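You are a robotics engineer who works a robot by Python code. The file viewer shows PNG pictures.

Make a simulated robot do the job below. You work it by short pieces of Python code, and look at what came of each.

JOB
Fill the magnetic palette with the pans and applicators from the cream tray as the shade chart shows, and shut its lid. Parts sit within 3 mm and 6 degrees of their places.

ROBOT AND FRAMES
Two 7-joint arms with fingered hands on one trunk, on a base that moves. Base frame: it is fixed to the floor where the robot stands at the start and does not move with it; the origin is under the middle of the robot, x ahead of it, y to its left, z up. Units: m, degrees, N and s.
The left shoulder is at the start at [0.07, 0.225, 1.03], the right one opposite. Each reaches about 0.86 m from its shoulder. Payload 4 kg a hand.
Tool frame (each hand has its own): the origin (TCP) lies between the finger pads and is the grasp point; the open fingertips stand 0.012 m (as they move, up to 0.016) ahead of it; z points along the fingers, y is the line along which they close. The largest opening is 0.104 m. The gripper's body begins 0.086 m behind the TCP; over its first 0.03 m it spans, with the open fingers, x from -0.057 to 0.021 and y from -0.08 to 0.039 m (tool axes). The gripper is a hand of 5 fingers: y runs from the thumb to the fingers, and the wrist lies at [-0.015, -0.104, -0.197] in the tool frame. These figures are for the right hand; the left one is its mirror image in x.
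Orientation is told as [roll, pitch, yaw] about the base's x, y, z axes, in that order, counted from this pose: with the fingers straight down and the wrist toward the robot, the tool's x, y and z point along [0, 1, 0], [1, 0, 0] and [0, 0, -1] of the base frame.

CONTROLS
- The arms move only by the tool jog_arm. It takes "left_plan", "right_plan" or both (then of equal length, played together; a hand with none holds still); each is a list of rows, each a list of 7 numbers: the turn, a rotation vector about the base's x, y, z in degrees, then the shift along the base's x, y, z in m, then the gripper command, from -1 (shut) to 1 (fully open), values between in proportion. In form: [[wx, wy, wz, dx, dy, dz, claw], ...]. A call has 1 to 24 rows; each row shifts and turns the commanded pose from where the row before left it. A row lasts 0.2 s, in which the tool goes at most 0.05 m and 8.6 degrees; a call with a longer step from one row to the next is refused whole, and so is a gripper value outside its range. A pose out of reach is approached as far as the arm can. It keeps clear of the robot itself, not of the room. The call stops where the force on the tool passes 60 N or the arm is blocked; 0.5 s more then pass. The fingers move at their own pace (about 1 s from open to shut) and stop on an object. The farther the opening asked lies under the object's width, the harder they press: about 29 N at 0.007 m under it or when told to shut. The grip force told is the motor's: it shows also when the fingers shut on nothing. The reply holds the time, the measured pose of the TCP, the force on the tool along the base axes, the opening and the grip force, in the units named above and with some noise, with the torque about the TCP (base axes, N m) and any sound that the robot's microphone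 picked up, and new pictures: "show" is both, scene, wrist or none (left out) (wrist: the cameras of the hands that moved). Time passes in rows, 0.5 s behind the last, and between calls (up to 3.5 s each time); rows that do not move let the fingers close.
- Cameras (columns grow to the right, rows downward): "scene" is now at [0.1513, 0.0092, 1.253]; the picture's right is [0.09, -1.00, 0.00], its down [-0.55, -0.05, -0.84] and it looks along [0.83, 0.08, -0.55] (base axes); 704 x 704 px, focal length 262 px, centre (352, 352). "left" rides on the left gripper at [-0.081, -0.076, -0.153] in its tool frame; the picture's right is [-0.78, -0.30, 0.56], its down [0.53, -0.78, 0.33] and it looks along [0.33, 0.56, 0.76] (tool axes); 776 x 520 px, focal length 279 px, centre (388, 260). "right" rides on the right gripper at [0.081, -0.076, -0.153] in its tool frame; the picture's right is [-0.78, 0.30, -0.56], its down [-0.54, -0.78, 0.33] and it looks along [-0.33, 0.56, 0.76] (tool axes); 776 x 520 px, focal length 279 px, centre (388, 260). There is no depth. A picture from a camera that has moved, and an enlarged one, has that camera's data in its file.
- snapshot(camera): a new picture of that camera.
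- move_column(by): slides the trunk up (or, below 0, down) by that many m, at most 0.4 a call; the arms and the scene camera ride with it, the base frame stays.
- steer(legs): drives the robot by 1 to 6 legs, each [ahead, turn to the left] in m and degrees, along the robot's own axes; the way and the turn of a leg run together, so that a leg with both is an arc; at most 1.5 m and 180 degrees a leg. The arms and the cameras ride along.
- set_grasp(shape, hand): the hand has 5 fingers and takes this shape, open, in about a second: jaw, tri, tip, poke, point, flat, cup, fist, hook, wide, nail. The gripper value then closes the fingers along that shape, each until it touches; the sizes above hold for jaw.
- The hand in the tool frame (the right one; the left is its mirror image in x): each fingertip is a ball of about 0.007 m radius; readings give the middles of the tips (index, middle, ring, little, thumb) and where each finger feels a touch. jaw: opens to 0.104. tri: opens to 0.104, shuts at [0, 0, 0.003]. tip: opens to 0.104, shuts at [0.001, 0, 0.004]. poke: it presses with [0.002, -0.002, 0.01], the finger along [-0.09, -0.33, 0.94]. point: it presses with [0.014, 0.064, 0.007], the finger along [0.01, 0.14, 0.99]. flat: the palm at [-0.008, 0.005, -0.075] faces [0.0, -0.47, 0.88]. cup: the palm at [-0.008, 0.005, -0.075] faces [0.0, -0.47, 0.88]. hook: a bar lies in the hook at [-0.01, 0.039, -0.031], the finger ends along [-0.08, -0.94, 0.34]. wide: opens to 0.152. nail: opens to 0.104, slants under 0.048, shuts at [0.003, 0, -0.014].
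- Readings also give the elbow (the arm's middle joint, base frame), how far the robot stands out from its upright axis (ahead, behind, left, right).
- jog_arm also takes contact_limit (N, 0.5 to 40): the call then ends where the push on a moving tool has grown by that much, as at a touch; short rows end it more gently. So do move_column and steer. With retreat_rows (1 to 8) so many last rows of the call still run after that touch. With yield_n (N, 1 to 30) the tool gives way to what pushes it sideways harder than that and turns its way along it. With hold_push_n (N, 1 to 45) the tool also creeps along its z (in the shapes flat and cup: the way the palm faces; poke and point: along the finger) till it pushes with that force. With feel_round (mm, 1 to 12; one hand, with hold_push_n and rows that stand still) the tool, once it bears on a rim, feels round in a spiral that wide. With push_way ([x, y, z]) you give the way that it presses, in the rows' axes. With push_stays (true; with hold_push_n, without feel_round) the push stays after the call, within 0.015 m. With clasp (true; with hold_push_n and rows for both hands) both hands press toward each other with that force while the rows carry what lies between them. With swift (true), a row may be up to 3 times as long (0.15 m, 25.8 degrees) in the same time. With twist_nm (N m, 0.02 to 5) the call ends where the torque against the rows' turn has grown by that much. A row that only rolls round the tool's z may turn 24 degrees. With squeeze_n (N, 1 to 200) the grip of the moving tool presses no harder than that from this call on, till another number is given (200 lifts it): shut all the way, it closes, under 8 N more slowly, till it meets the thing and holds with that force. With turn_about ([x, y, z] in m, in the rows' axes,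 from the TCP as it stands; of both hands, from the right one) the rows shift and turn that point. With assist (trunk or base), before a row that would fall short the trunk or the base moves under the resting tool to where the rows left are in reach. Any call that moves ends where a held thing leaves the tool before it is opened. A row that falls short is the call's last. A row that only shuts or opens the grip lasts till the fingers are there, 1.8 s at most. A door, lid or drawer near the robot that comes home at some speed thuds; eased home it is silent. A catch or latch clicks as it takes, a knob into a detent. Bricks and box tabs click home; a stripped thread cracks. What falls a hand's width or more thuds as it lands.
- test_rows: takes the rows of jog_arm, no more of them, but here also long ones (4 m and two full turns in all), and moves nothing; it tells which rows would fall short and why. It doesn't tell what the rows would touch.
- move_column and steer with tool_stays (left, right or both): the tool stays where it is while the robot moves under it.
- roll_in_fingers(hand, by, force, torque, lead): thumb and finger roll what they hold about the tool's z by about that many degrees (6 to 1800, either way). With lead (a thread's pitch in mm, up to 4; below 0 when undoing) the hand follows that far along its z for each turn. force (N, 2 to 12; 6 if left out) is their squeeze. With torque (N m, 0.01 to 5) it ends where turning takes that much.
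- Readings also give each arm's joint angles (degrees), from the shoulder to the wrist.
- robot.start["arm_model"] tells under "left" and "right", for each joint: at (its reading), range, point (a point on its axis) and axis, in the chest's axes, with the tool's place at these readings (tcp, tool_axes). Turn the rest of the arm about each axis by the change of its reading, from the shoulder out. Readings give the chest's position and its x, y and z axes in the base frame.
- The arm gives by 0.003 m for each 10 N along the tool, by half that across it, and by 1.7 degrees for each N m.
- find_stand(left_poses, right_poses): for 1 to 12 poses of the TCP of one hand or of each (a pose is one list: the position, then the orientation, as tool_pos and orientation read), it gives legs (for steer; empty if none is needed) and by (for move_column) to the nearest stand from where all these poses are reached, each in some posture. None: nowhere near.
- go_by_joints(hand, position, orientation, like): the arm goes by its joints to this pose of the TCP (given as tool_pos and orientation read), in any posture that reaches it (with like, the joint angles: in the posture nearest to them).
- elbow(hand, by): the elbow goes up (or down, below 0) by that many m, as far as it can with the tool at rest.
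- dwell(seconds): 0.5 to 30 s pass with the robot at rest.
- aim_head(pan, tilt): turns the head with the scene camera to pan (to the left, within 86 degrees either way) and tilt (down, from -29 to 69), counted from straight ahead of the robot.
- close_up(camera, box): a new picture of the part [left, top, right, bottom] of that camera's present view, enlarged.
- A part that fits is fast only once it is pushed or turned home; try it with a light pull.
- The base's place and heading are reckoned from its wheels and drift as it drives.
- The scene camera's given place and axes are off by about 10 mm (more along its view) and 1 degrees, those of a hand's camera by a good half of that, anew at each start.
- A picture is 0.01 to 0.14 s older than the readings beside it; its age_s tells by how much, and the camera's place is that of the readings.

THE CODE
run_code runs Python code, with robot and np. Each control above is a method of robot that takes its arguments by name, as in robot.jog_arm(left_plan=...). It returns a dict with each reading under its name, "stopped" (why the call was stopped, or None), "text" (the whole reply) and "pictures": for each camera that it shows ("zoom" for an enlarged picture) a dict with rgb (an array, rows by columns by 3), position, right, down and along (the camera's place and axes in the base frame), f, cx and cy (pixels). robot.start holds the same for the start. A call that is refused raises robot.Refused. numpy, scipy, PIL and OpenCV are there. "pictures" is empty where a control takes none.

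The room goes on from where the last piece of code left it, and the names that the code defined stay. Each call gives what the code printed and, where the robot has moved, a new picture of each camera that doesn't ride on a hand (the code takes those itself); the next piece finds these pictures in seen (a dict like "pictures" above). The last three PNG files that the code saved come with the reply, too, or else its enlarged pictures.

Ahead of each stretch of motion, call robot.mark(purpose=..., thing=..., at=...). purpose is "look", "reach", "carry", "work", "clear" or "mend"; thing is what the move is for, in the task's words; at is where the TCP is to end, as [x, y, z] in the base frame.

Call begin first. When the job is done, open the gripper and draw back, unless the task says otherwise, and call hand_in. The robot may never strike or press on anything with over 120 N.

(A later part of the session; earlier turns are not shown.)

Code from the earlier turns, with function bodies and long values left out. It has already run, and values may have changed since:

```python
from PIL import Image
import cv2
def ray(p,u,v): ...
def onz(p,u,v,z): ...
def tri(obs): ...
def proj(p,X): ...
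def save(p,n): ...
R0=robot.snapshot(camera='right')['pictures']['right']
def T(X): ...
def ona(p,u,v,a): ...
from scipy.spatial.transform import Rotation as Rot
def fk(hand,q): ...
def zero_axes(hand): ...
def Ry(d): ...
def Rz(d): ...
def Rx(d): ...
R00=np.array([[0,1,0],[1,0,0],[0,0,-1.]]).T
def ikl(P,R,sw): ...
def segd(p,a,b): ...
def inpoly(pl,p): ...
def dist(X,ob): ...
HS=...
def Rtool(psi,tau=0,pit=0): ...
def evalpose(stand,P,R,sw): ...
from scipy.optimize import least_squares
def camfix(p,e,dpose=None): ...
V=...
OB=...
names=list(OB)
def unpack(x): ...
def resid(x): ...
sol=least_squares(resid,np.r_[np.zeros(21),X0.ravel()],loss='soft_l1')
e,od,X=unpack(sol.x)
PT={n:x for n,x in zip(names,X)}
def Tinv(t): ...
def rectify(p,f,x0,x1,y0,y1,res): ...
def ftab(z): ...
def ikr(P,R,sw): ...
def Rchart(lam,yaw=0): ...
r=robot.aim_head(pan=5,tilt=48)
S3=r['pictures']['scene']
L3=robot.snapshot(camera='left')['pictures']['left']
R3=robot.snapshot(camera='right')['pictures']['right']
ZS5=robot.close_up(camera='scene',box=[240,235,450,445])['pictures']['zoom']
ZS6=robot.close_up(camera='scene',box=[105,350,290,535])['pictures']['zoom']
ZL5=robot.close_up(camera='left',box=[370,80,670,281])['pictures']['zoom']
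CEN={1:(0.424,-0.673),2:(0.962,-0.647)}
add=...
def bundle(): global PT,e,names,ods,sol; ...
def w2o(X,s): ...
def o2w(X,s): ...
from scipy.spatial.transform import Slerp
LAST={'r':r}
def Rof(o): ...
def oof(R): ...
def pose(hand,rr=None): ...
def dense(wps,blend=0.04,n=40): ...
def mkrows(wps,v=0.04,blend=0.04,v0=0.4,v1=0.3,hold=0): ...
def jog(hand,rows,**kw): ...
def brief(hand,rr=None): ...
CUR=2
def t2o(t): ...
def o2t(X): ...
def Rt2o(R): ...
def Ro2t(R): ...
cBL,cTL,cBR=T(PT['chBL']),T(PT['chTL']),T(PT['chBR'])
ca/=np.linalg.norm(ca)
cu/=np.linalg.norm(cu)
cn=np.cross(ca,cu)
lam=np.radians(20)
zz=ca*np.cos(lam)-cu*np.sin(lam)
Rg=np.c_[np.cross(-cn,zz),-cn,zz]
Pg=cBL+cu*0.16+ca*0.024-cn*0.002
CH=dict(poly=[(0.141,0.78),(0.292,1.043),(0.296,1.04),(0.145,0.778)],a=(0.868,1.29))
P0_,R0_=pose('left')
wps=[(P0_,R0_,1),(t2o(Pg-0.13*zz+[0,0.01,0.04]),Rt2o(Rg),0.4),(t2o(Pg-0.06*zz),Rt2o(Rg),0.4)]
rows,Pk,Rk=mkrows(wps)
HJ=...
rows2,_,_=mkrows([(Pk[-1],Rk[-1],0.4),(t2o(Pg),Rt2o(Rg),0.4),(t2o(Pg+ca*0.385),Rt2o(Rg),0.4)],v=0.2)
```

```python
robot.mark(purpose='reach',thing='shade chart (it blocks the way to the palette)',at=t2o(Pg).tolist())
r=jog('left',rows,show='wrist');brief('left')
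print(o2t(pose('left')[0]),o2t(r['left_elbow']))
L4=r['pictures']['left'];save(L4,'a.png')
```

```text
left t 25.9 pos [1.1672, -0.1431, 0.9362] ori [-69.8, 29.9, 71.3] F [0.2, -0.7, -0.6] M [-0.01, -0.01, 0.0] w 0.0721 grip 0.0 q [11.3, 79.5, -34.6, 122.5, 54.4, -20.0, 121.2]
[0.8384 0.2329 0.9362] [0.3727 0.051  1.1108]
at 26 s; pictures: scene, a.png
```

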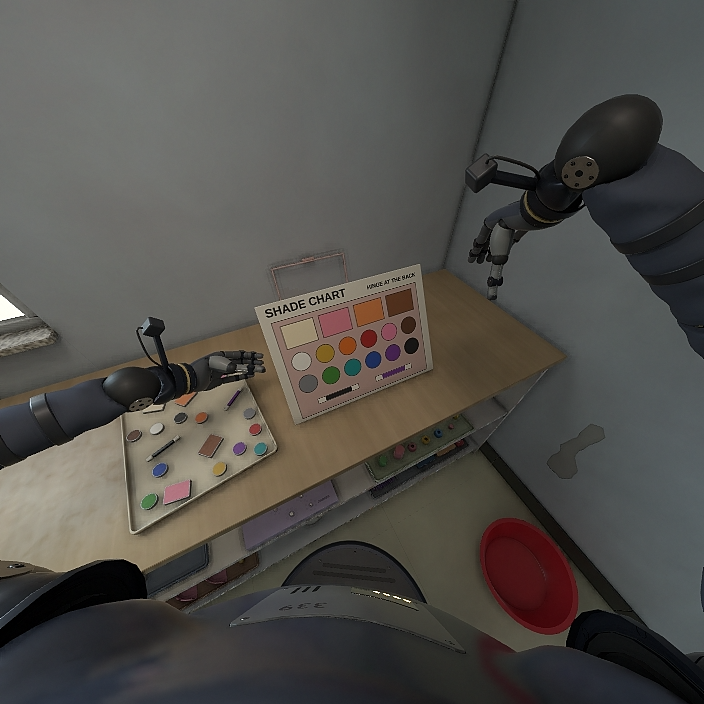

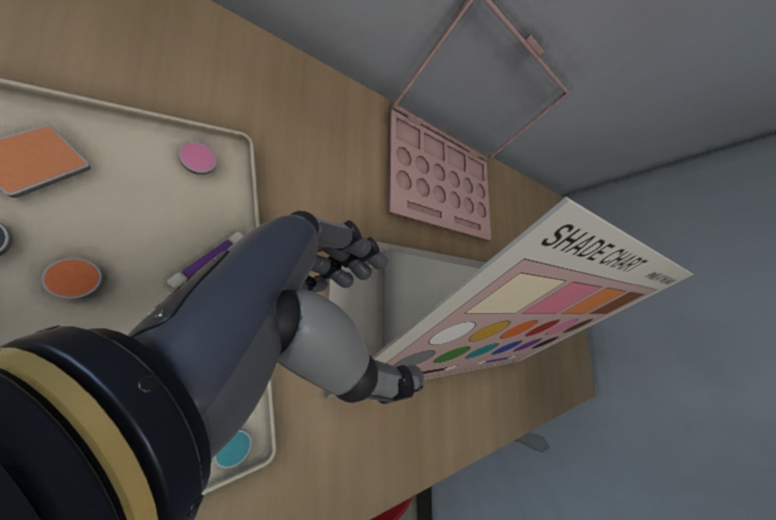

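```python
V['L4']=(L4,'l',2)
for k,v in {'chTL':(569,199),'chTR':(693,274),'chBL':(327,396),'lidTR':(568,92),'palFL':(390,210),'palBL':(391,109),'pink':(198,157),'orange':(72,277),'teal':(232,449),'tabFR':(595,396)}.items():
    print(k,proj(camfix(L4,e['l'],(*ods[1],*CEN[2])),PT[k]),v);OB[k].append(('L4',*v))
bundle()
for n in ['chTL','chTR','chBL','chBR','palFL','palBL','tabFR','teal']: print(n,T(PT[n]))
cBL,cTL,cBR=T(PT['chBL']),T(PT['chTL']),T(PT['chBR'])
ca=(cBR-cBL);ca[2]=0;ca/=np.linalg.norm(ca);cu=cTL-cBL;cu-=(cu@ca)*ca;cu/=np.linalg.norm(cu);cn=np.cross(ca,cu)
Pg=cBL+cu*0.16+ca*0.024-cn*0.002
print(Pg,t2o(Pg),o2t(pose('left')[0]))
```

```text
chTL [570.6608 195.3201] (569, 199)
chTR [690.2747 273.5638] (693, 274)
chBL [326.1505 395.6326] (327, 396)
lidTR [566.8711  92.0881] (568, 92)
palFL [391.6935 211.2156] (390, 210)
palBL [391.5258 108.8631] (391, 109)
pink [198.964  155.4748] (198, 157)
orange [ 73.0135 276.1152] (72, 277)
teal [232.9521 448.4405] (232, 449)
tabFR [592.0585 395.2103] (595, 396)
{'s': array([ 0.0098,  0.0036,  0.0104,  0.0088,  0.001 , -0.0127]), 'l': array([-0.008 , -0.0032,  0.0005, -0.0014, -0.0023, -0.0084]), 'r': array([-0.0047, -0.0045,  0.0012,  0.0054, -0.0013,  0.0044])} [[ 0.0238  0.0002  0.0114]
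 [ 0.0309  0.0087 -0.0035]] 0.642231111872747
chTL [0.8633 0.2914 1.0438]
chTR [1.2823 0.2855 1.0443]
chBL [0.8629 0.1423 0.783 ]
chBR [1.2819 0.1355 0.784 ]
palFL [0.9516 0.3783 0.7884]
palBL [0.9535 0.5458 0.789 ]
tabFR [ 1.6851 -0.002   0.7776]
teal [0.7703 0.116  0.7905]
[0.8882 0.223  0.9209] [ 1.2152 -0.1715  0.9209] [0.8338 0.2355 0.9362]
at 26 s; pictures: none, as the robot has not moved
```

```python
P0_,R0_=pose('left')
rows,_,_=mkrows([(P0_,R0_,0.4),(t2o(Pg),Rt2o(Rg),0.0)],v=0.025)
rows+=[[0,0,0,0,0,0,-1]]
r=jog('left',rows,squeeze_n=20);brief('left')
robot.mark(purpose='carry',thing='shade chart, aside to the right',at=t2o(Pg+ca*0.385).tolist())
d=Rt2o(np.eye(3))@ca
r=jog('left',[[0,0,0,*(d*0.005),-1]]*6,contact_limit=12,show='wrist');brief('left')
print(o2t(pose('left')[0]))
save(r['pictures']['left'],'a.png')
```

```text
left t 29.6 pos [1.2157, -0.1712, 0.9212] ori [-70.0, 29.9, 71.2] F [0.6, -0.3, -0.6] M [0.15, -0.01, -0.1] w 0.0002 grip 20.1 q [15.5, 65.6, -36.1, 122.3, 43.4, -31.5, 125.1]
    left_touch: [[-0.0051, -0.0018, 0.0048], [0.0107, -0.0014, 0.0032], [0.0285, -0.0018, 0.002], [0.0435, -0.0016, -0.0115], [-0.0003, -0.0051, 0.0034]]
left t 31.4 pos [1.2432, -0.1801, 0.9217] ori [-70.2, 29.9, 71.3] F [-0.6, -0.2, 0.0] M [0.12, -0.1, -0.01] w 0.0002 grip 20.3 q [19.0, 58.8, -37.4, 120.9, 40.7, -36.9, 124.8]
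    left_touch: [[-0.0061, -0.0022, 0.0037], [0.0103, -0.0014, 0.0041], [0.028, -0.0023, 0.0009], [0.0428, -0.0019, -0.0109], [0.0001, -0.0047, 0.0032]]
[0.9175 0.2234 0.9217]
at 31 s; pictures: scene, a.png
```

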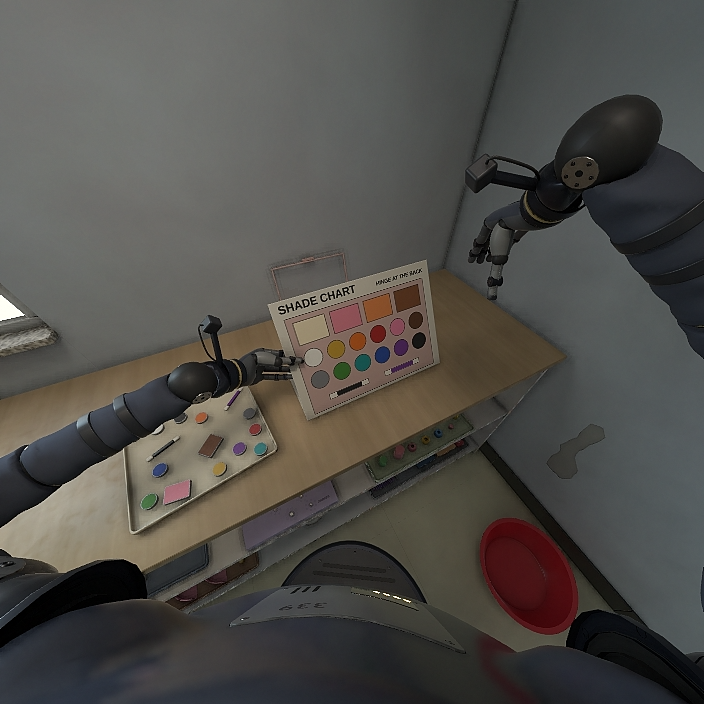

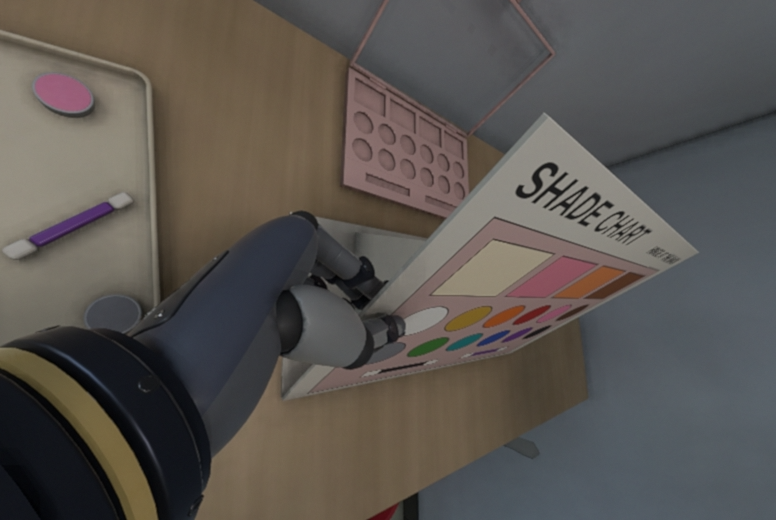

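```python
P0_,R0_=pose('left')
rows,_,_=mkrows([(P0_,R0_,-1),(t2o(Pg+ca*0.2),Rt2o(Rg),-1)],v=0.022)
r=jog('left',rows,show='wrist');brief('left')
print(o2t(pose('left')[0]))
save(r['pictures']['left'],'a.png')
Zt=robot.close_up(camera='scene',box=[300,215,520,435])['pictures']['zoom'];save(Zt,'b.png')
def cf(p,c): return camfix(p,e[c],(*ods[CUR-1],*CEN[CUR]))
```

```text
left t 34.5 pos [1.405, -0.2353, 0.9201] ori [-70.2, 30.2, 71.5] F [0.5, 0.2, -0.3] M [-0.02, 0.02, 0.01] w 0.0002 grip 20.0 q [34.9, 27.4, -46.1, 103.5, 27.4, -51.7, 125.1]
    left_touch: [[-0.0102, -0.0035, 0.0036], [0.0111, -0.0033, 0.0041], [0.0281, -0.0043, -0.0003], -, [-0.0019, -0.0052, 0.0028]]
[1.0884 0.22   0.9201]
at 35 s; pictures: scene, a.png, b.png
```

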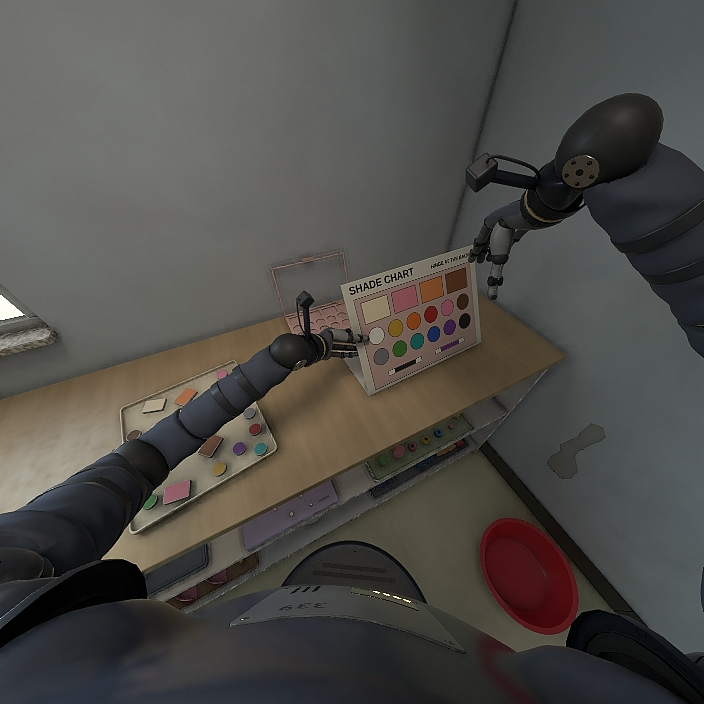

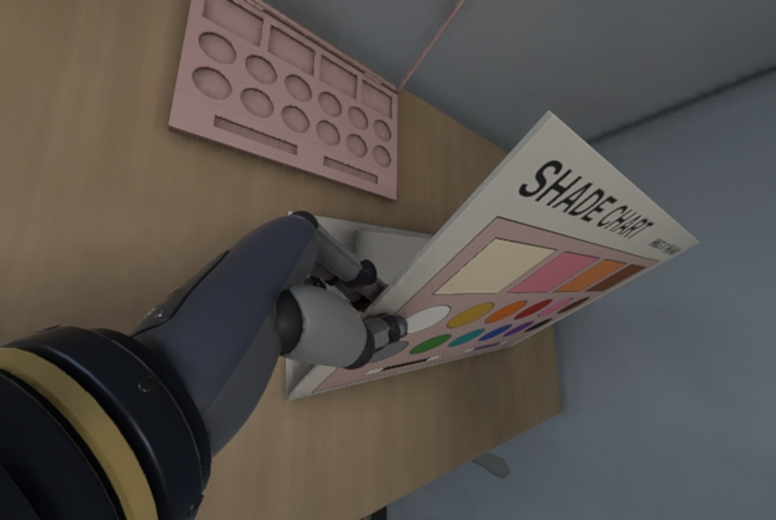

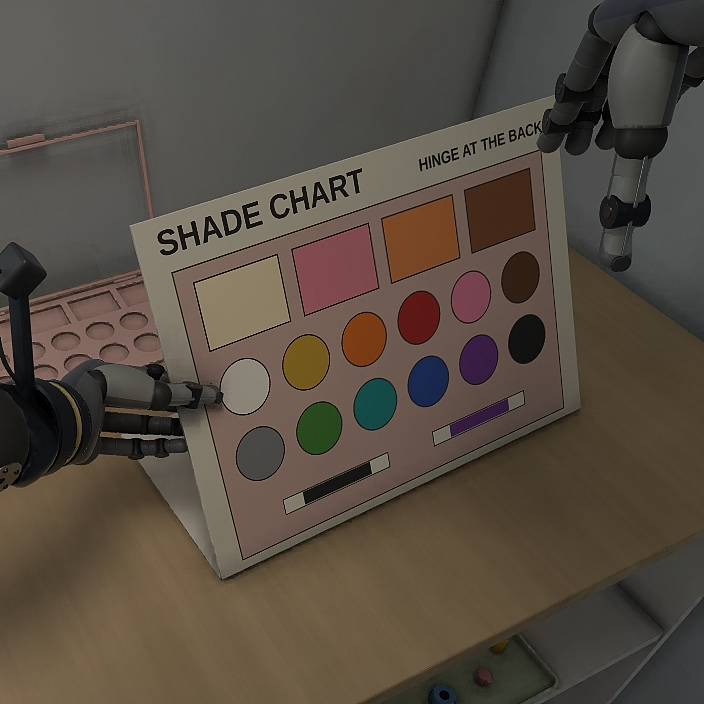

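```python
a1=T(onz(cf(Zt,'s'),221,579,0.783));a2=T(onz(cf(Zt,'s'),580,409,0.783));print(a1,a2,np.degrees(np.arctan2(*(a2-a1)[1::-1])))
ZL7=robot.close_up(camera='left',box=[150,0,450,201])['pictures']['zoom'];save(ZL7,'a.png')
```

```text
[1.0672 0.1366 0.783 ] [1.4873 0.1563 0.783 ] 2.6796297713891963
at 35 s; pictures: a.png
```

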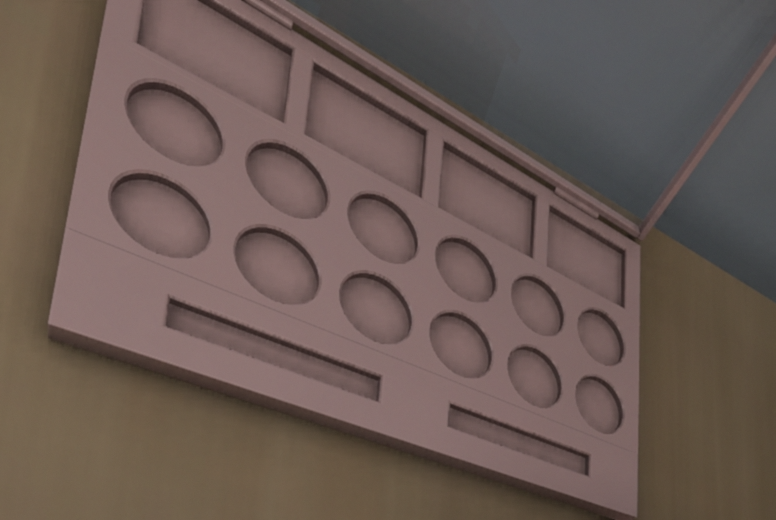

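```python
P0_,R0_=pose('left')
Pend=Pg+ca*0.392+np.array([0,0.012,0])
rows,_,_=mkrows([(P0_,R0_,-1),(t2o(Pend),Rt2o(Rg),-1)],v=0.022)
r=jog('left',rows);brief('left')
Zt=robot.close_up(camera='scene',box=[350,200,570,420])['pictures']['zoom'];save(Zt,'b.png')
robot.mark(purpose='clear',thing='shade chart',at=t2o([0.80,0.21,1.0]).tolist())
P0_,R0_=pose('left');zz=Rg[:,2]
rows,_,_=mkrows([(P0_,R0_,0.2),(t2o(Pend-0.08*zz),Rt2o(Rg),0.2),(t2o([0.80,0.21,1.0]),Rt2o(Rg),0.2)],v=0.045)
r=jog('left',[[0,0,0,0,0,0,0.2]]+rows,show='wrist');brief('left')
L8=r['pictures']['left'];save(L8,'a.png')
```

```text
left t 37.3 pos [1.5893, -0.2874, 0.9209] ori [-69.8, 29.7, 71.3] F [-1.9, 0.9, -0.2] M [0.05, -0.07, 0.01] w 0.0002 grip 19.9 q [53.0, -1.7, -53.9, 61.6, 22.8, -42.5, 124.8]
    left_touch: [[-0.0076, -0.0023, 0.0042], [0.0111, -0.0022, 0.0043], [0.0271, -0.0033, -0.0001], -, [-0.002, -0.0046, 0.0034]]
left t 42.2 pos [1.1268, -0.1566, 1.0006] ori [-69.8, 29.8, 71.3] F [-0.1, 0.4, -0.2] M [0.0, 0.02, -0.03] w 0.062 grip 0.1 q [12.5, 100.4, -36.7, 132.1, 48.6, -9.6, 140.2]
at 42 s; pictures: scene, b.png, a.png
```

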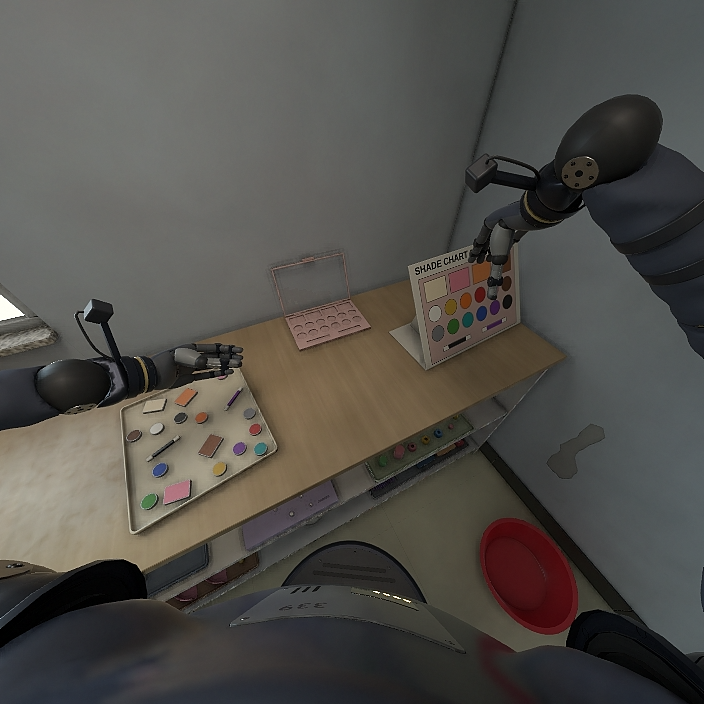

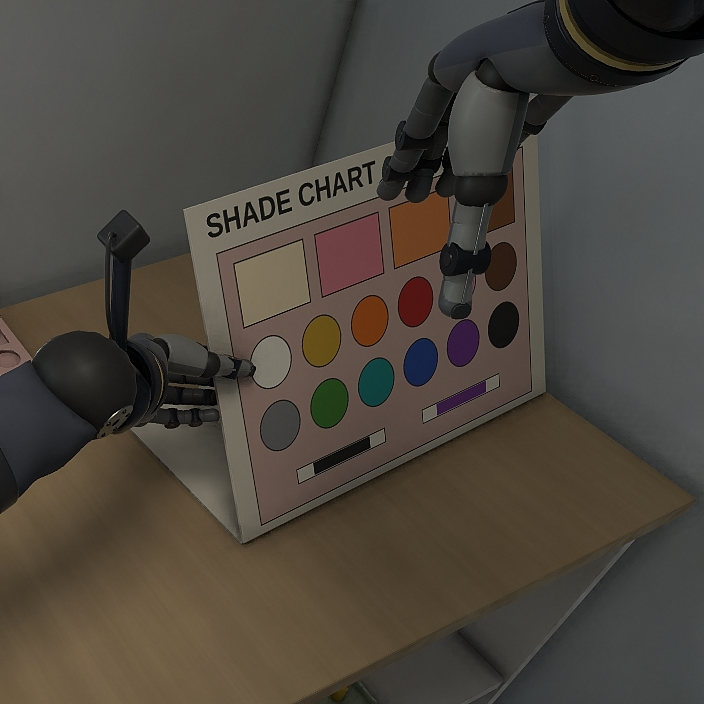

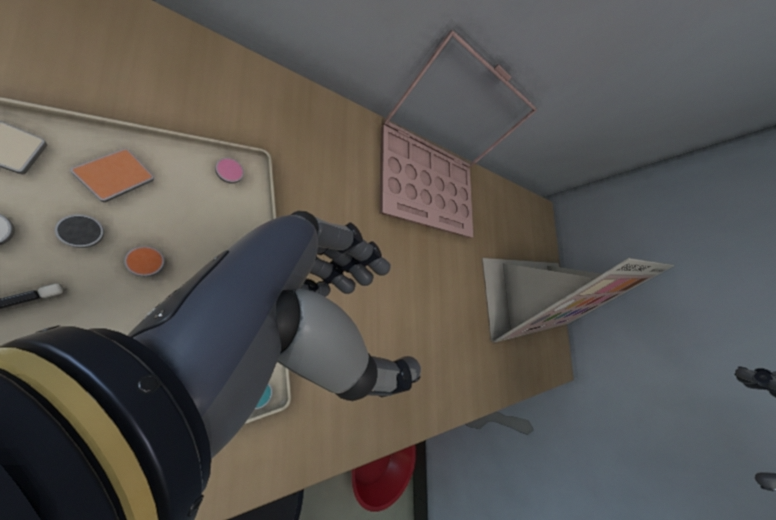

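```python
ZS9=robot.close_up(camera='scene',box=[260,240,380,360])['pictures']['zoom']
Zch=robot.close_up(camera='scene',box=[380,220,560,400])['pictures']['zoom']
print(T(onz(cf(Zt,'s'),243,544,0.783)),T(onz(cf(Zt,'s'),546,392,0.783)))
robot.mark(purpose='reach',thing='pans in the cream tray',at=t2o([0.69,0.28,1.135]).tolist())
r=robot.steer(legs=[[0,62]]);print(r['stopped'])
r=robot.aim_head(pan=-38,tilt=48);LAST['r']=r;print(r['text'])
S4=r['pictures']['scene']
R4=robot.snapshot(camera='right')['pictures']['right'];save(R4,'a.png')
L5=robot.snapshot(camera='left')['pictures']['left'];save(L5,'b.png')
```

```text
[1.2595 0.1426 0.783 ] [1.6815 0.1712 0.783 ]
None
time: 47.0
left_tool_pos: [0.5951, -0.2818, 1.0014]
left_orientation: [-69.7, 29.6, 135.0]
left_wrist_force: [0.1, -0.6, -0.3]
left_torque: [-0.02, 0.01, 0.0]
left_width: 0.062
left_finger_force: 0.0
left_shape: jaw
left_fingertips: [[-0.0056, 0.0381, 0.0035], [0.01, 0.0376, 0.0039], [0.0266, 0.0386, 0.0005], [0.042, 0.0399, -0.0125], [0.0, -0.039, 0.0026]]
left_joint angles: [12.4, 100.3, -36.6, 132.2, 48.8, -9.7, 140.1]
left_elbow: [0.4101, -0.7278, 1.2302]
right_tool_pos: [1.0019, -0.0514, 1.1363]
right_orientation: [0.1, 0.0, 105.8]
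right_wrist_force: [-0.2, 0.3, -0.3]
right_torque: [0.01, -0.01, 0.0]
right_width: 0.1037
right_finger_force: 0.1
right_shape: jaw
right_fingertips: [[0.0059, 0.0579, 0.0034], [-0.011, 0.0598, 0.0037], [-0.0277, 0.0588, -0.0001], [-0.043, 0.0573, -0.0195], [-0.0002, -0.0593, 0.002]]
right_joint angles: [83.7, 42.9, -52.9, 105.7, -118.3, 101.5, -130.5]
right_elbow: [1.2954, -0.2205, 1.1657]
trunk travel left (down, up): [-0.676, 0.264]
robot x, y, heading: [0.9629, -0.6487, 105.7]
stands out: [0.64, 0.27, 0.625, 0.518]
chest position: [0.9603, -0.6485, 1.18]
chest axes: [[-0.2715, 0.9624, -0.0001], [-0.9624, -0.2715, -0.0001], [-0.0001, 0.0001, 1.0]]
head pan, tilt: [-37.9, 48.1]
at 47 s; pictures: scene, a.png, b.png
```

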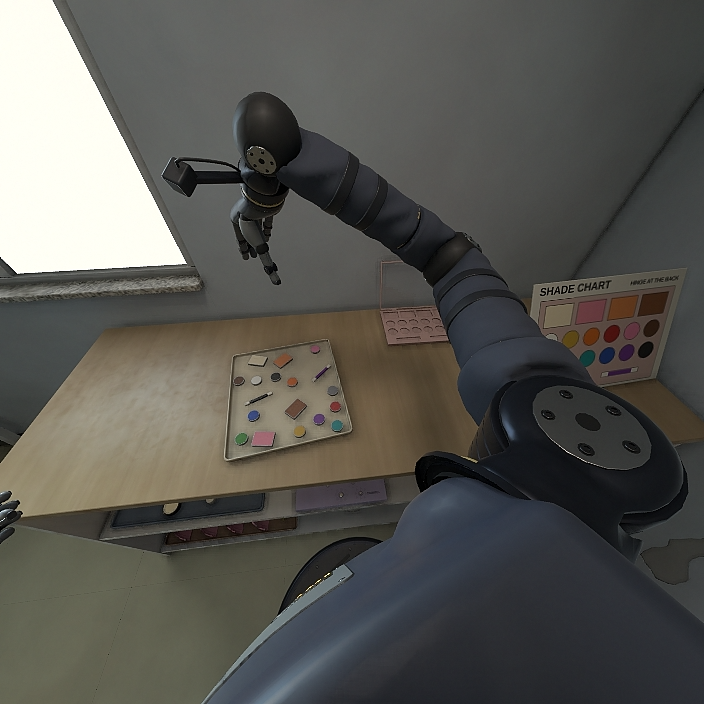

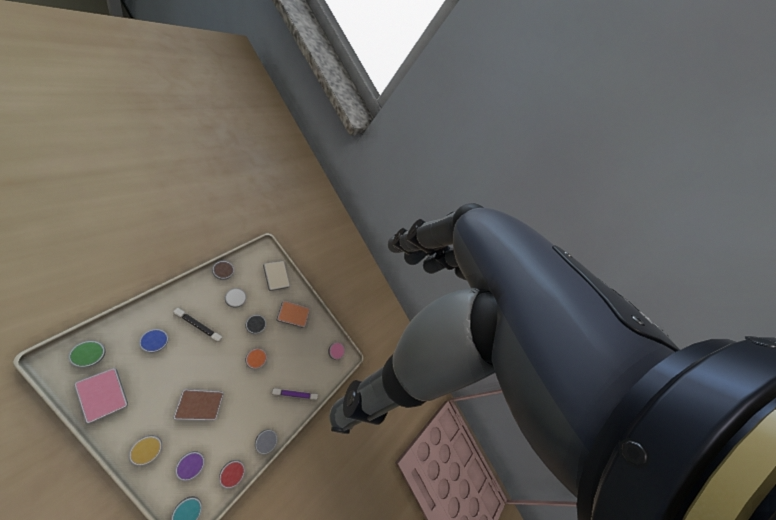

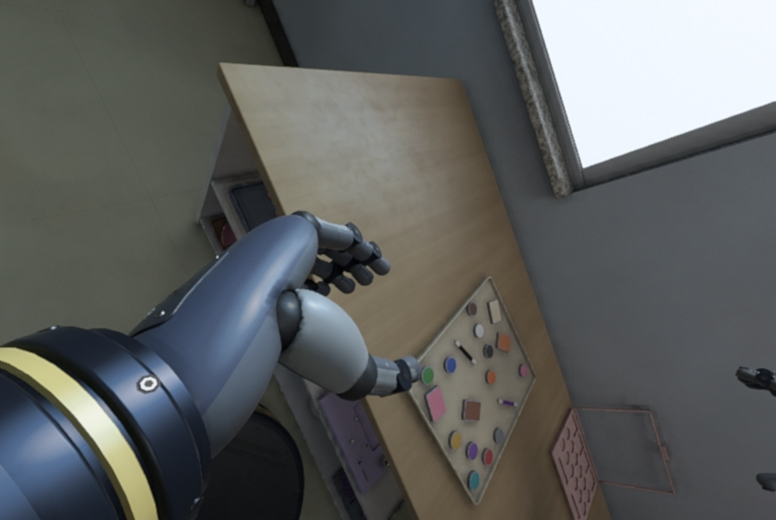

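```python
ZR6=robot.close_up(camera='right',box=[0,225,440,520])['pictures']['zoom'];save(ZR6,'a.png')
ZS7=robot.close_up(camera='scene',box=[215,325,365,475])['pictures']['zoom'];save(ZS7,'b.png')
r=robot.set_grasp(shape='nail',hand='right');LAST['r']=r
print(r['right_fingertips'],r['right_width']);brief('right')
Zf=robot.close_up(camera='right',box=[250,170,650,470])['pictures']['zoom'];save(Zf,'c.png')
```

```text
[[0.0001, 0.0581, 0.0021], [-0.0081, -0.0044, -0.0455], [-0.025, -0.0071, -0.0489], [-0.0369, -0.0095, -0.0557], [-0.0002, -0.0593, 0.002]] 0.0976
right t 47.9 pos [1.0019, -0.0515, 1.1364] ori [0.1, 0.0, 105.8] F [0.0, 0.2, -0.3] M [-0.01, -0.03, 0.02] w 0.0976 grip 0.2 q [83.7, 42.9, -52.9, 105.7, -118.3, 101.5, -130.4]
at 48 s; pictures: scene, a.png, b.png, c.png
```

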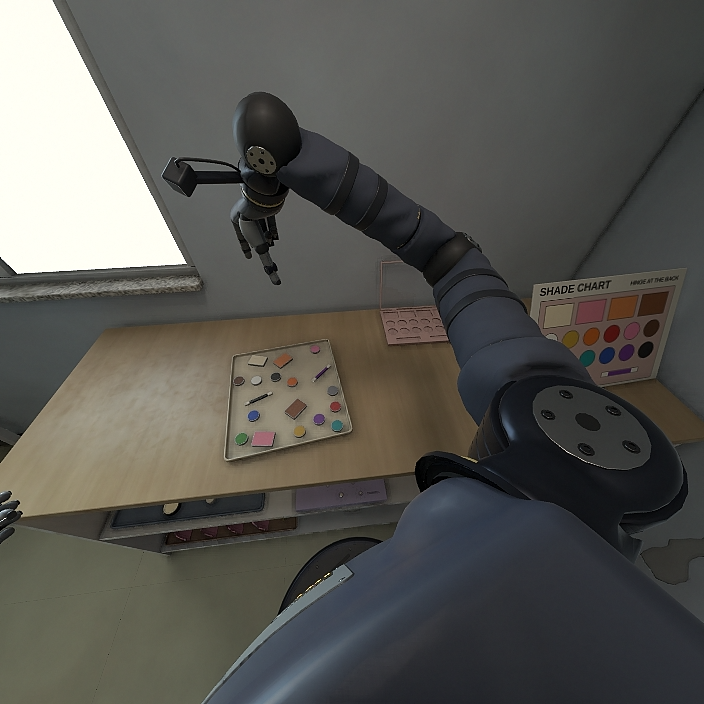

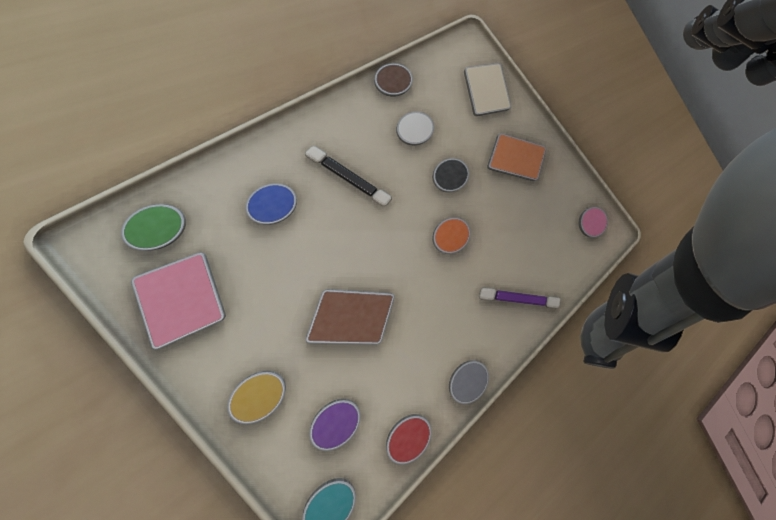

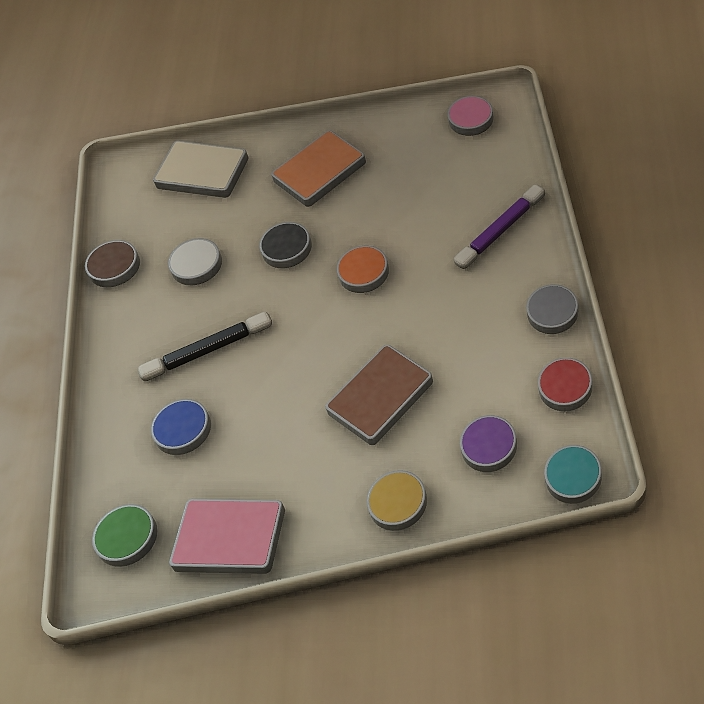

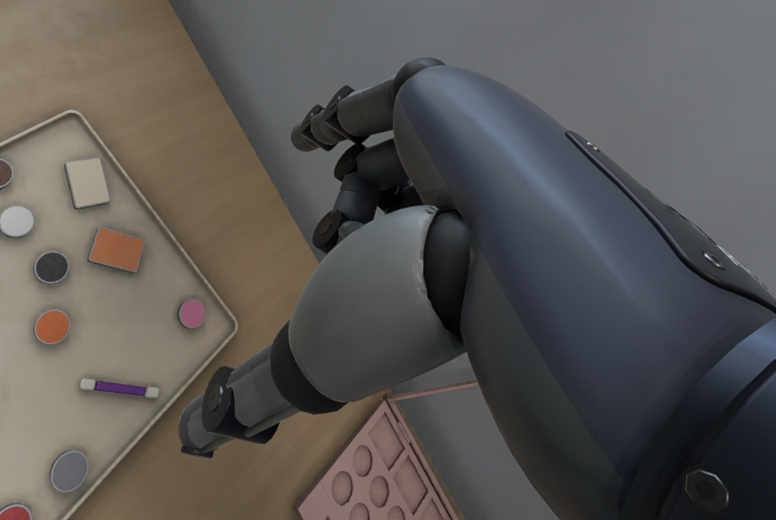

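```python
CEN[3]=(0.962,-0.648)
V.update(ZR6=(ZR6,'r',3),ZS7=(ZS7,'s',3),L5=(L5,'l',3),R4=(R4,'r',3),S4=(S4,'s',3),ZS9=(ZS9,'s',2),L8=(L8,'l',2))
add={'blue':[('ZR6',271,203),('ZS7',180,423),('L5',450,365)],'white':[('ZR6',415,128),('ZS7',194,258),('L5',479,330)],'green':[('ZR6',153,227),('ZS7',124,532),('L5',427,375)],'teal':[('ZS7',573,470),('L5',474,480)],'orange':[('ZR6',451,235),('ZS7',362,265),('L5',491,377),('L8',145,261)],'pink':[('ZR6',594,221),('ZS7',470,112),('L5',524,370),('L8',229,169)],'black':[('ZR6',451,174),('ZS7',285,241),('L5',488,351),('L8',80,230)],'gray':[('ZR6',469,382),('ZS7',552,305),('L5',499,436)],'red':[('ZR6',409,439),('ZS7',565,381),('L5',488,456)],'purple':[('ZR6',335,424),('ZS7',488,440),('L5',472,450)],'yellow':[('ZR6',256,397),('ZS7',397,496),('L5',456,439)],'brown':[('ZR6',393,78),('ZS7',111,260),('L5',471,309)],'Rcream':[('ZR6',487,88),('ZS7',201,164)],'Rorange':[('ZR6',517,157),('ZS7',318,164)],'Rpink':[('ZR6',178,299),('ZS7',227,532)],'Rbrown':[('ZR6',351,316),('ZS7',380,391)],
'palFL':[('R4',398,463),('S4',387,343),('L8',382,211)],'palBL':[('R4',450,402),('L8',383,124)],'lidTL':[('S4',380,262),('L5',654,409),('L8',453,31)],'lidTR':[('L5',676,493),('L8',536,109)]}
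for k,v in add.items(): OB[k]+=v
bundle();CUR=3
for n in names: print(n,T(PT[n]),w2o(PT[n],3))
print('robot',o2t([0.9603,-0.6485,0]),105.7+17.9+np.degrees(ods[2][2]))
```

```text
{'s': array([ 0.0113,  0.0042,  0.0118,  0.0102,  0.0024, -0.0124]), 'l': array([-0.006 , -0.0041,  0.0005, -0.0005, -0.0032, -0.0072]), 'r': array([-0.0025, -0.0053, -0.0011,  0.0092, -0.0003,  0.008 ])} [[ 0.0262 -0.0038  0.0125]
 [ 0.0345  0.005  -0.0025]
 [ 0.0332  0.0053 -0.0172]] 0.8396634231504332
chTL [0.8691 0.2904 1.0431] [ 1.2076 -0.0948  1.0431]
chTR [1.2905 0.2848 1.0434] [ 1.6092 -0.2228  1.0434]
chBL [0.8689 0.141  0.7806] [ 1.164  -0.2377  0.7806]
chBR [1.2894 0.134  0.7822] [ 1.5642 -0.3667  0.7822]
chBack [0.8706 0.3319 0.7791] [ 1.2212 -0.0555  0.7791]
lidTL [0.9613 0.6035 0.9476] [1.387  0.1779 0.9476]
lidTR [1.2123 0.5983 0.9498] [1.6255 0.0999 0.9498]
palFL [0.9566 0.3783 0.7873] [ 1.3169 -0.0362  0.7873]
palBL [0.9595 0.5459 0.7881] [1.3684 0.1234 0.7881]
blue [0.5662 0.1642 0.7875] [ 0.8811 -0.1274  0.7875]
white [0.558  0.2766 0.7877] [ 0.9059 -0.0175  0.7877]
green [0.5471 0.1046 0.7878] [ 0.8454 -0.1789  0.7878]
teal [0.7761 0.1146 0.7881] [ 1.0674 -0.236   0.7881]
orange [0.6591 0.2603 0.7881] [ 0.9979 -0.0625  0.7881]
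pink [0.7242 0.3809 0.7876] [1.0953 0.0339 0.7876]
black [0.6116 0.284  0.7873] [ 0.9594 -0.026   0.7873]
gray [0.7713 0.2202 0.7877] [ 1.0936 -0.1335  0.7877]
red [0.7759 0.1693 0.7874] [ 1.0832 -0.1835  0.7874]
purple [0.7324 0.1374 0.7879] [ 1.0323 -0.2014  0.7879]
yellow [0.6844 0.1094 0.7881] [ 0.9783 -0.2142  0.7881]
brown [0.5082 0.2802 0.7882] [0.8593 0.0004 0.7882]
Rcream [0.5507 0.3515 0.7882] [0.9208 0.0563 0.7882]
Rorange [0.6267 0.3442 0.7876] [0.9913 0.0272 0.7876]
Rpink [0.5994 0.0991 0.788 ] [ 0.8939 -0.1994  0.788 ]
Rbrown [0.6728 0.1739 0.7872] [ 0.9859 -0.1491  0.7872]
tabFR [ 1.6975 -0.0022  0.775 ] [ 1.915  -0.6158  0.775 ]
tabNL [0.0002 0.5622 0.7805] [0.4554 0.418  0.7805]
robot [ 0.7936 -0.3113  0.    ] 122.61658940403244
at 48 s; pictures: none, as the robot has not moved
```

```python
def chest(rr=None):
    rr=rr or LAST['r'];return np.array(rr['chest position']),np.array(rr['chest axes']).T
def ikw(Pt,Rt_,sw):
    c,A=chest();return ikr(A.T@(t2o(Pt)-c),A.T@Rt2o(Rt_),sw)
def sample(p,X):
    uv=proj(p,X).astype(np.float32);sh=uv.shape[:-1]
    img=p['rgb'].astype(np.float32)
    return cv2.remap(img,uv[...,0].reshape(sh[0],-1),uv[...,1].reshape(sh[0],-1),cv2.INTER_LINEAR,borderValue=(np.nan,)*3)
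def t2oN(X):
    X=np.asarray(X,float);return X@Rt2o(np.eye(3)).T+t2o(np.zeros(3))
def rect_t(p,c,z,half,res):
    return rectify(p,lambda A,B:t2oN(np.stack([A,B,np.full_like(A,z)],-1)),c[0]-half[0],c[0]+half[0],c[1]-half[1],c[1]+half[1],res)
Rp=camfix(ZR6,e['r'])
Image.fromarray(rect_t(Rp,(0.64,0.245),0.7878,(0.19,0.19),0.0004)).save('a.png')
q0=np.array(r['right_joint angles'])
for sw in (95,105,115):
    for s_ in ikw([0.55,0.3515,0.89],Rtool(75),sw):
        if s_[0][1]<90: print(sw,s_[0].round(0),s_[1])
q1=[s_[0] for s_ in ikw([0.55,0.3515,0.89],Rtool(75),105) if s_[0][1]<90 and s_[0][5]<0][0]
c,A=chest()
for t in np.linspace(0,1,11):
    P,R,pts=fk('right',q0+(q1-q0)*t);print(o2t(A@P+c),o2t(A@(P+R@[0.081,-0.076,-0.153])+c))
```

```text
95 [ 79.  17. -87.  64.  44. -89.  97.] 25.949602964951865
95 [  79.   17.  -87.   64. -136.   89.  -83.] 25.949602964951865
105 [ 74.  16. -77.  64.  35. -93.  93.] 22.46461149970918
105 [  74.   16.  -77.   64. -145.   93.  -87.] 19.392520095895122
115 [ 68.  14. -67.  64.  27. -95.  89.] 19.645672457654683
115 [  68.   14.  -67.   64. -153.   95.  -91.] 10.690863932190268
[0.6588 0.2717 1.1364] [0.6318 0.164  1.2895]
[0.5637 0.2134 1.1414] [0.5993 0.1787 1.3238]
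[0.4934 0.1662 1.1858] [0.5837 0.2225 1.342 ]
[0.4479 0.1616 1.2484] [0.5762 0.2806 1.3198]
[0.4222 0.2072 1.2949] [0.5681 0.321  1.2562]
[0.4119 0.285  1.2972] [0.5541 0.3211 1.1779]
[0.4152 0.3636 1.2477] [0.5313 0.2879 1.1191]
[0.4317 0.4159 1.1594] [0.5007 0.2523 1.0945]
[0.4608 0.4291 1.0562] [0.469  0.2433 1.0899]
[0.5011 0.4045 0.9607] [0.4488 0.2655 1.0778]
[0.5502 0.3514 0.8902] [0.4523 0.2989 1.0432]
at 48 s; pictures: a.png
```

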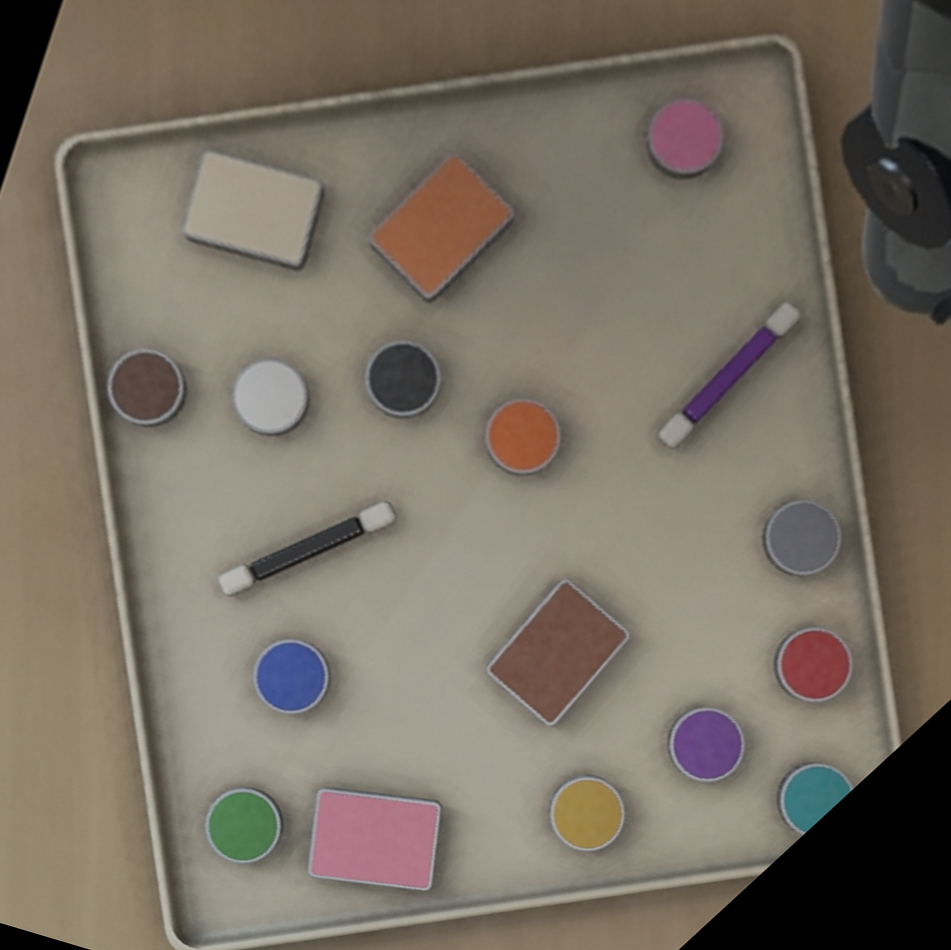

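```python
robot.mark(purpose='reach',thing='cream square pan',at=t2o([0.5507,0.3515,0.785]).tolist())
try:
    r=robot.go_by_joints(hand='right',position=t2o([0.5507,0.3515,0.89]).tolist(),orientation=oof(Rt2o(Rtool(75))).tolist(),like=q1.tolist());LAST['r']=r;brief('right');print(r['stopped'])
    R5=robot.snapshot(camera='right')['pictures']['right'];save(R5,'a.png')
except robot.Refused as ex: print('refused',ex)
```

```text
right t 53.7 pos [0.9215, 0.0549, 0.8882] ori [-0.1, -0.1, 57.7] F [-1.0, -0.5, -0.7] M [0.04, 0.04, 0.0] w 0.0976 grip 0.0 q [74.7, 16.3, -80.2, 64.2, 37.5, -91.5, 94.8]
None
at 54 s; pictures: scene, a.png
```

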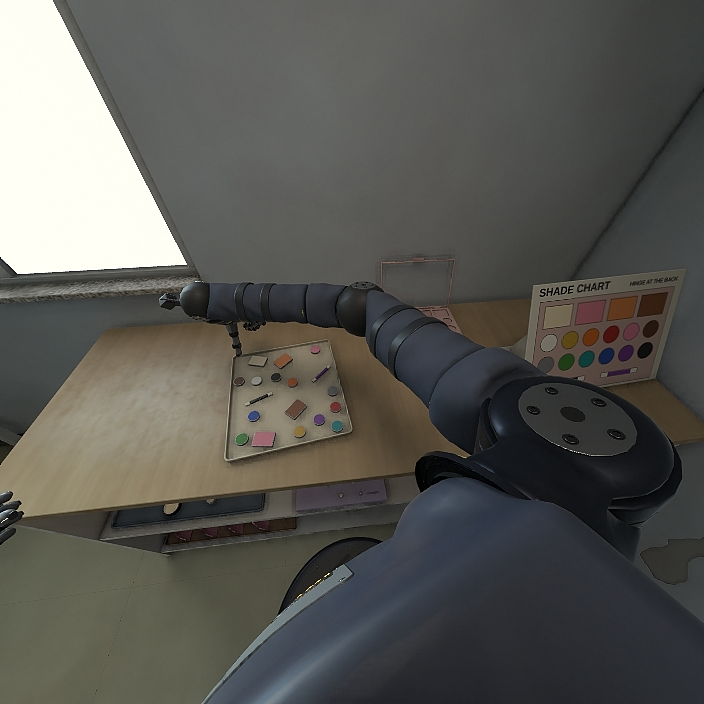

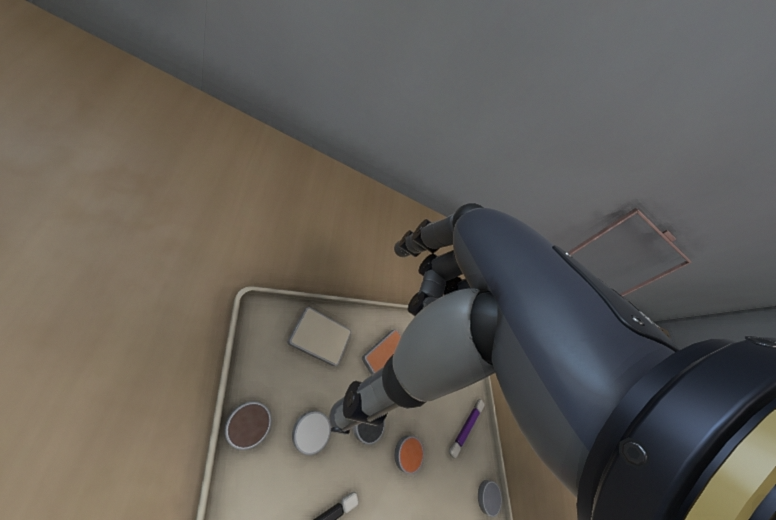

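```python
ER=e['r'].copy();ES=e['s'].copy()
def nowcam():
    P,R=pose('right');d=camT
    return dict(position=P+R@d['pos'],right=R@d['M'][:,0],down=R@d['M'][:,1],along=R@d['M'][:,2],f=R5['f'],cx=R5['cx'],cy=R5['cy'])
P,R=pose('right');camT=dict(pos=R.T@(R5['position']-P),M=R.T@np.c_[R5['right'],R5['down'],R5['along']]);print(camT,R5['f'])
def zoom_at(Xt,w=150):
    u,v=proj(camfix(nowcam(),ER),t2o(Xt));h=w*520/776
    l=int(np.clip(u-w/2,0,776-w));t=int(np.clip(v-h/2,0,520-h))
    p=robot.close_up(camera='right',box=[l,t,l+w,int(round(t+h))])['pictures']['zoom'];p['tool']=pose('right');return p
Zc=zoom_at([0.55,0.315,0.788],260);save(Zc,'a.png')
Image.fromarray(rect_t(camfix(Zc,ER),(0.555,0.315),0.7878,(0.075,0.07),0.00017)).save('b.png')
```

```text
{'pos': array([ 0.0826, -0.0765, -0.1524]), 'M': array([[-0.777 , -0.5356, -0.3309],
       [ 0.2974, -0.7755,  0.5571],
       [-0.5549,  0.3345,  0.7618]])} 279.3
at 56 s; pictures: a.png, b.png
```

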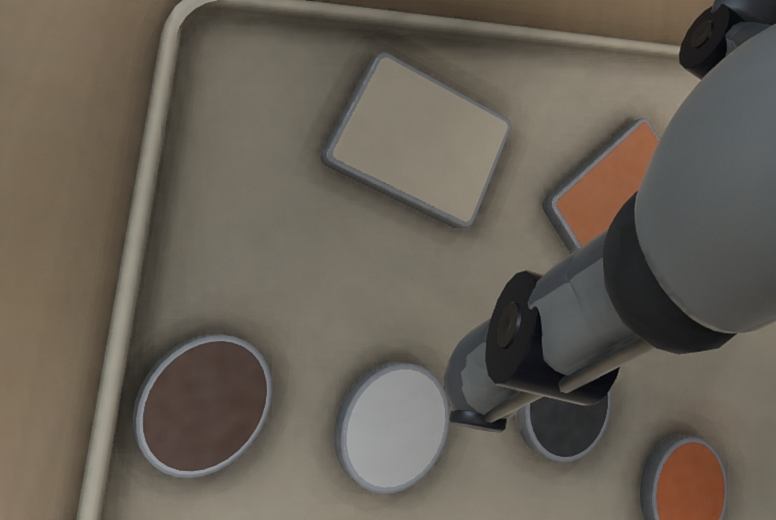

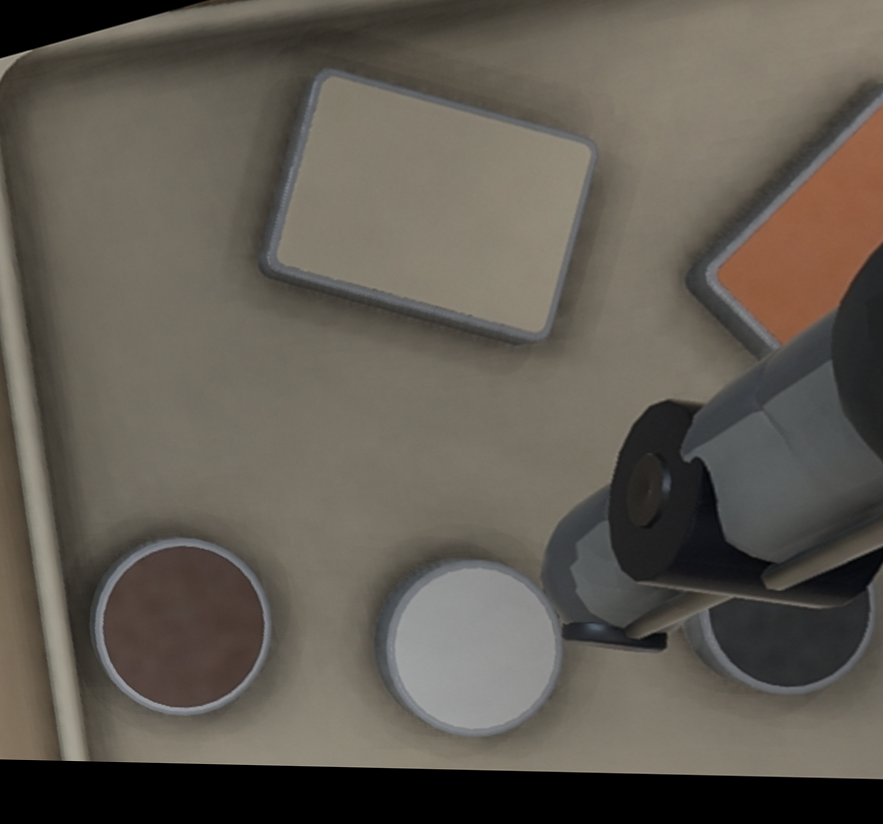

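```python
for i in range(3):
    s_=robot.snapshot(camera='right');print(list(s_.keys())[:8],s_.get('right_tool_pos'),s_.get('right_orientation'),s_['pictures']['right']['position'],s_['pictures']['right']['along'])
print(s_['text'])
for nm,p_,rr_ in [('R0',R0,robot.start)]:
    P,R=pose('right',rr_);print(R.T@(p_['position']-P),R.T@np.c_[p_['right'],p_['down'],p_['along']])
print(Zc['position'],Zc['along'],Zc['f'],Zc['cx'],Zc['cy'],R5['position'])
```

```text
['stopped', 'text', 'taken', 'pictures'] None None [0.8105 0.0342 1.0404] [ 0.5789  0.2952 -0.7601]
['stopped', 'text', 'taken', 'pictures'] None None [0.8105 0.0342 1.0404] [ 0.5789  0.2952 -0.7601]
['stopped', 'text', 'taken', 'pictures'] None None [0.8105 0.0342 1.0403] [ 0.5789  0.2952 -0.7601]
taken
[ 0.0798 -0.0743 -0.1534] [[-0.7744 -0.5377 -0.3336]
 [ 0.299  -0.7756  0.5559]
 [-0.5576  0.3306  0.7615]]
[0.8105 0.0342 1.0403] [ 0.5789  0.2952 -0.7601] 833.5 620.8 -89.2 [0.8105 0.0343 1.0403]
at 58 s; pictures: none, as the robot has not moved
```

```python
Mn=np.array([[-0.78,0.30,-0.56],[-0.54,-0.78,0.33],[-0.33,0.56,0.76]]).T
for nm,p_,P,o in [('R0',R0,[0.5629,-0.2004,0.9856],[0,-0.1,-0.1]),('R3',R3,[1.5148,-0.4203,1.1363],[0,-0.1,42.3]),('R4',R4,[1.0019,-0.0514,1.1363],[0.1,0,105.8]),('Zf',Zf,[1.0019,-0.0515,1.1364],[0.1,0,105.8]),('R5',R5,[0.9215,0.0549,0.8882],[-0.1,-0.1,57.7])]:
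    R=Rof(o);d=R.T@(p_['position']-np.array(P));M=R.T@np.c_[p_['right'],p_['down'],p_['along']]
    print(nm,d,R@(d-[0.081,-0.076,-0.153]),np.degrees(Rot.from_matrix(M@camT['M'].T).as_rotvec()))
print(s_['taken'])
c,A=chest();P,R,_=fk('right',r['right_joint angles']);print(A@P+c,oof(A@R))
```

```text
R0 [ 0.0798 -0.0743 -0.1534] [ 0.0017 -0.0012  0.0004] [ 0.1131 -0.2407 -0.0445]
R3 [ 0.0813 -0.0763 -0.1523] [-0.0004  0.     -0.0007] [ 0.1837 -0.1764  0.2312]
R4 [ 0.084  -0.0768 -0.1527] [-0.0027 -0.0016 -0.0003] [ 0.0393 -0.2962  0.1826]
Zf [ 0.084  -0.0767 -0.1526] [-0.0027 -0.0015 -0.0004] [ 0.032  -0.3043  0.1952]
R5 [ 0.0826 -0.0765 -0.1524] [-0.0016  0.0004 -0.0006] [-0. -0.  0.]

[0.9213 0.0558 0.8913] [ 0.0773 -0.1073 57.8868]
at 58 s; pictures: none, as the robot has not moved
```

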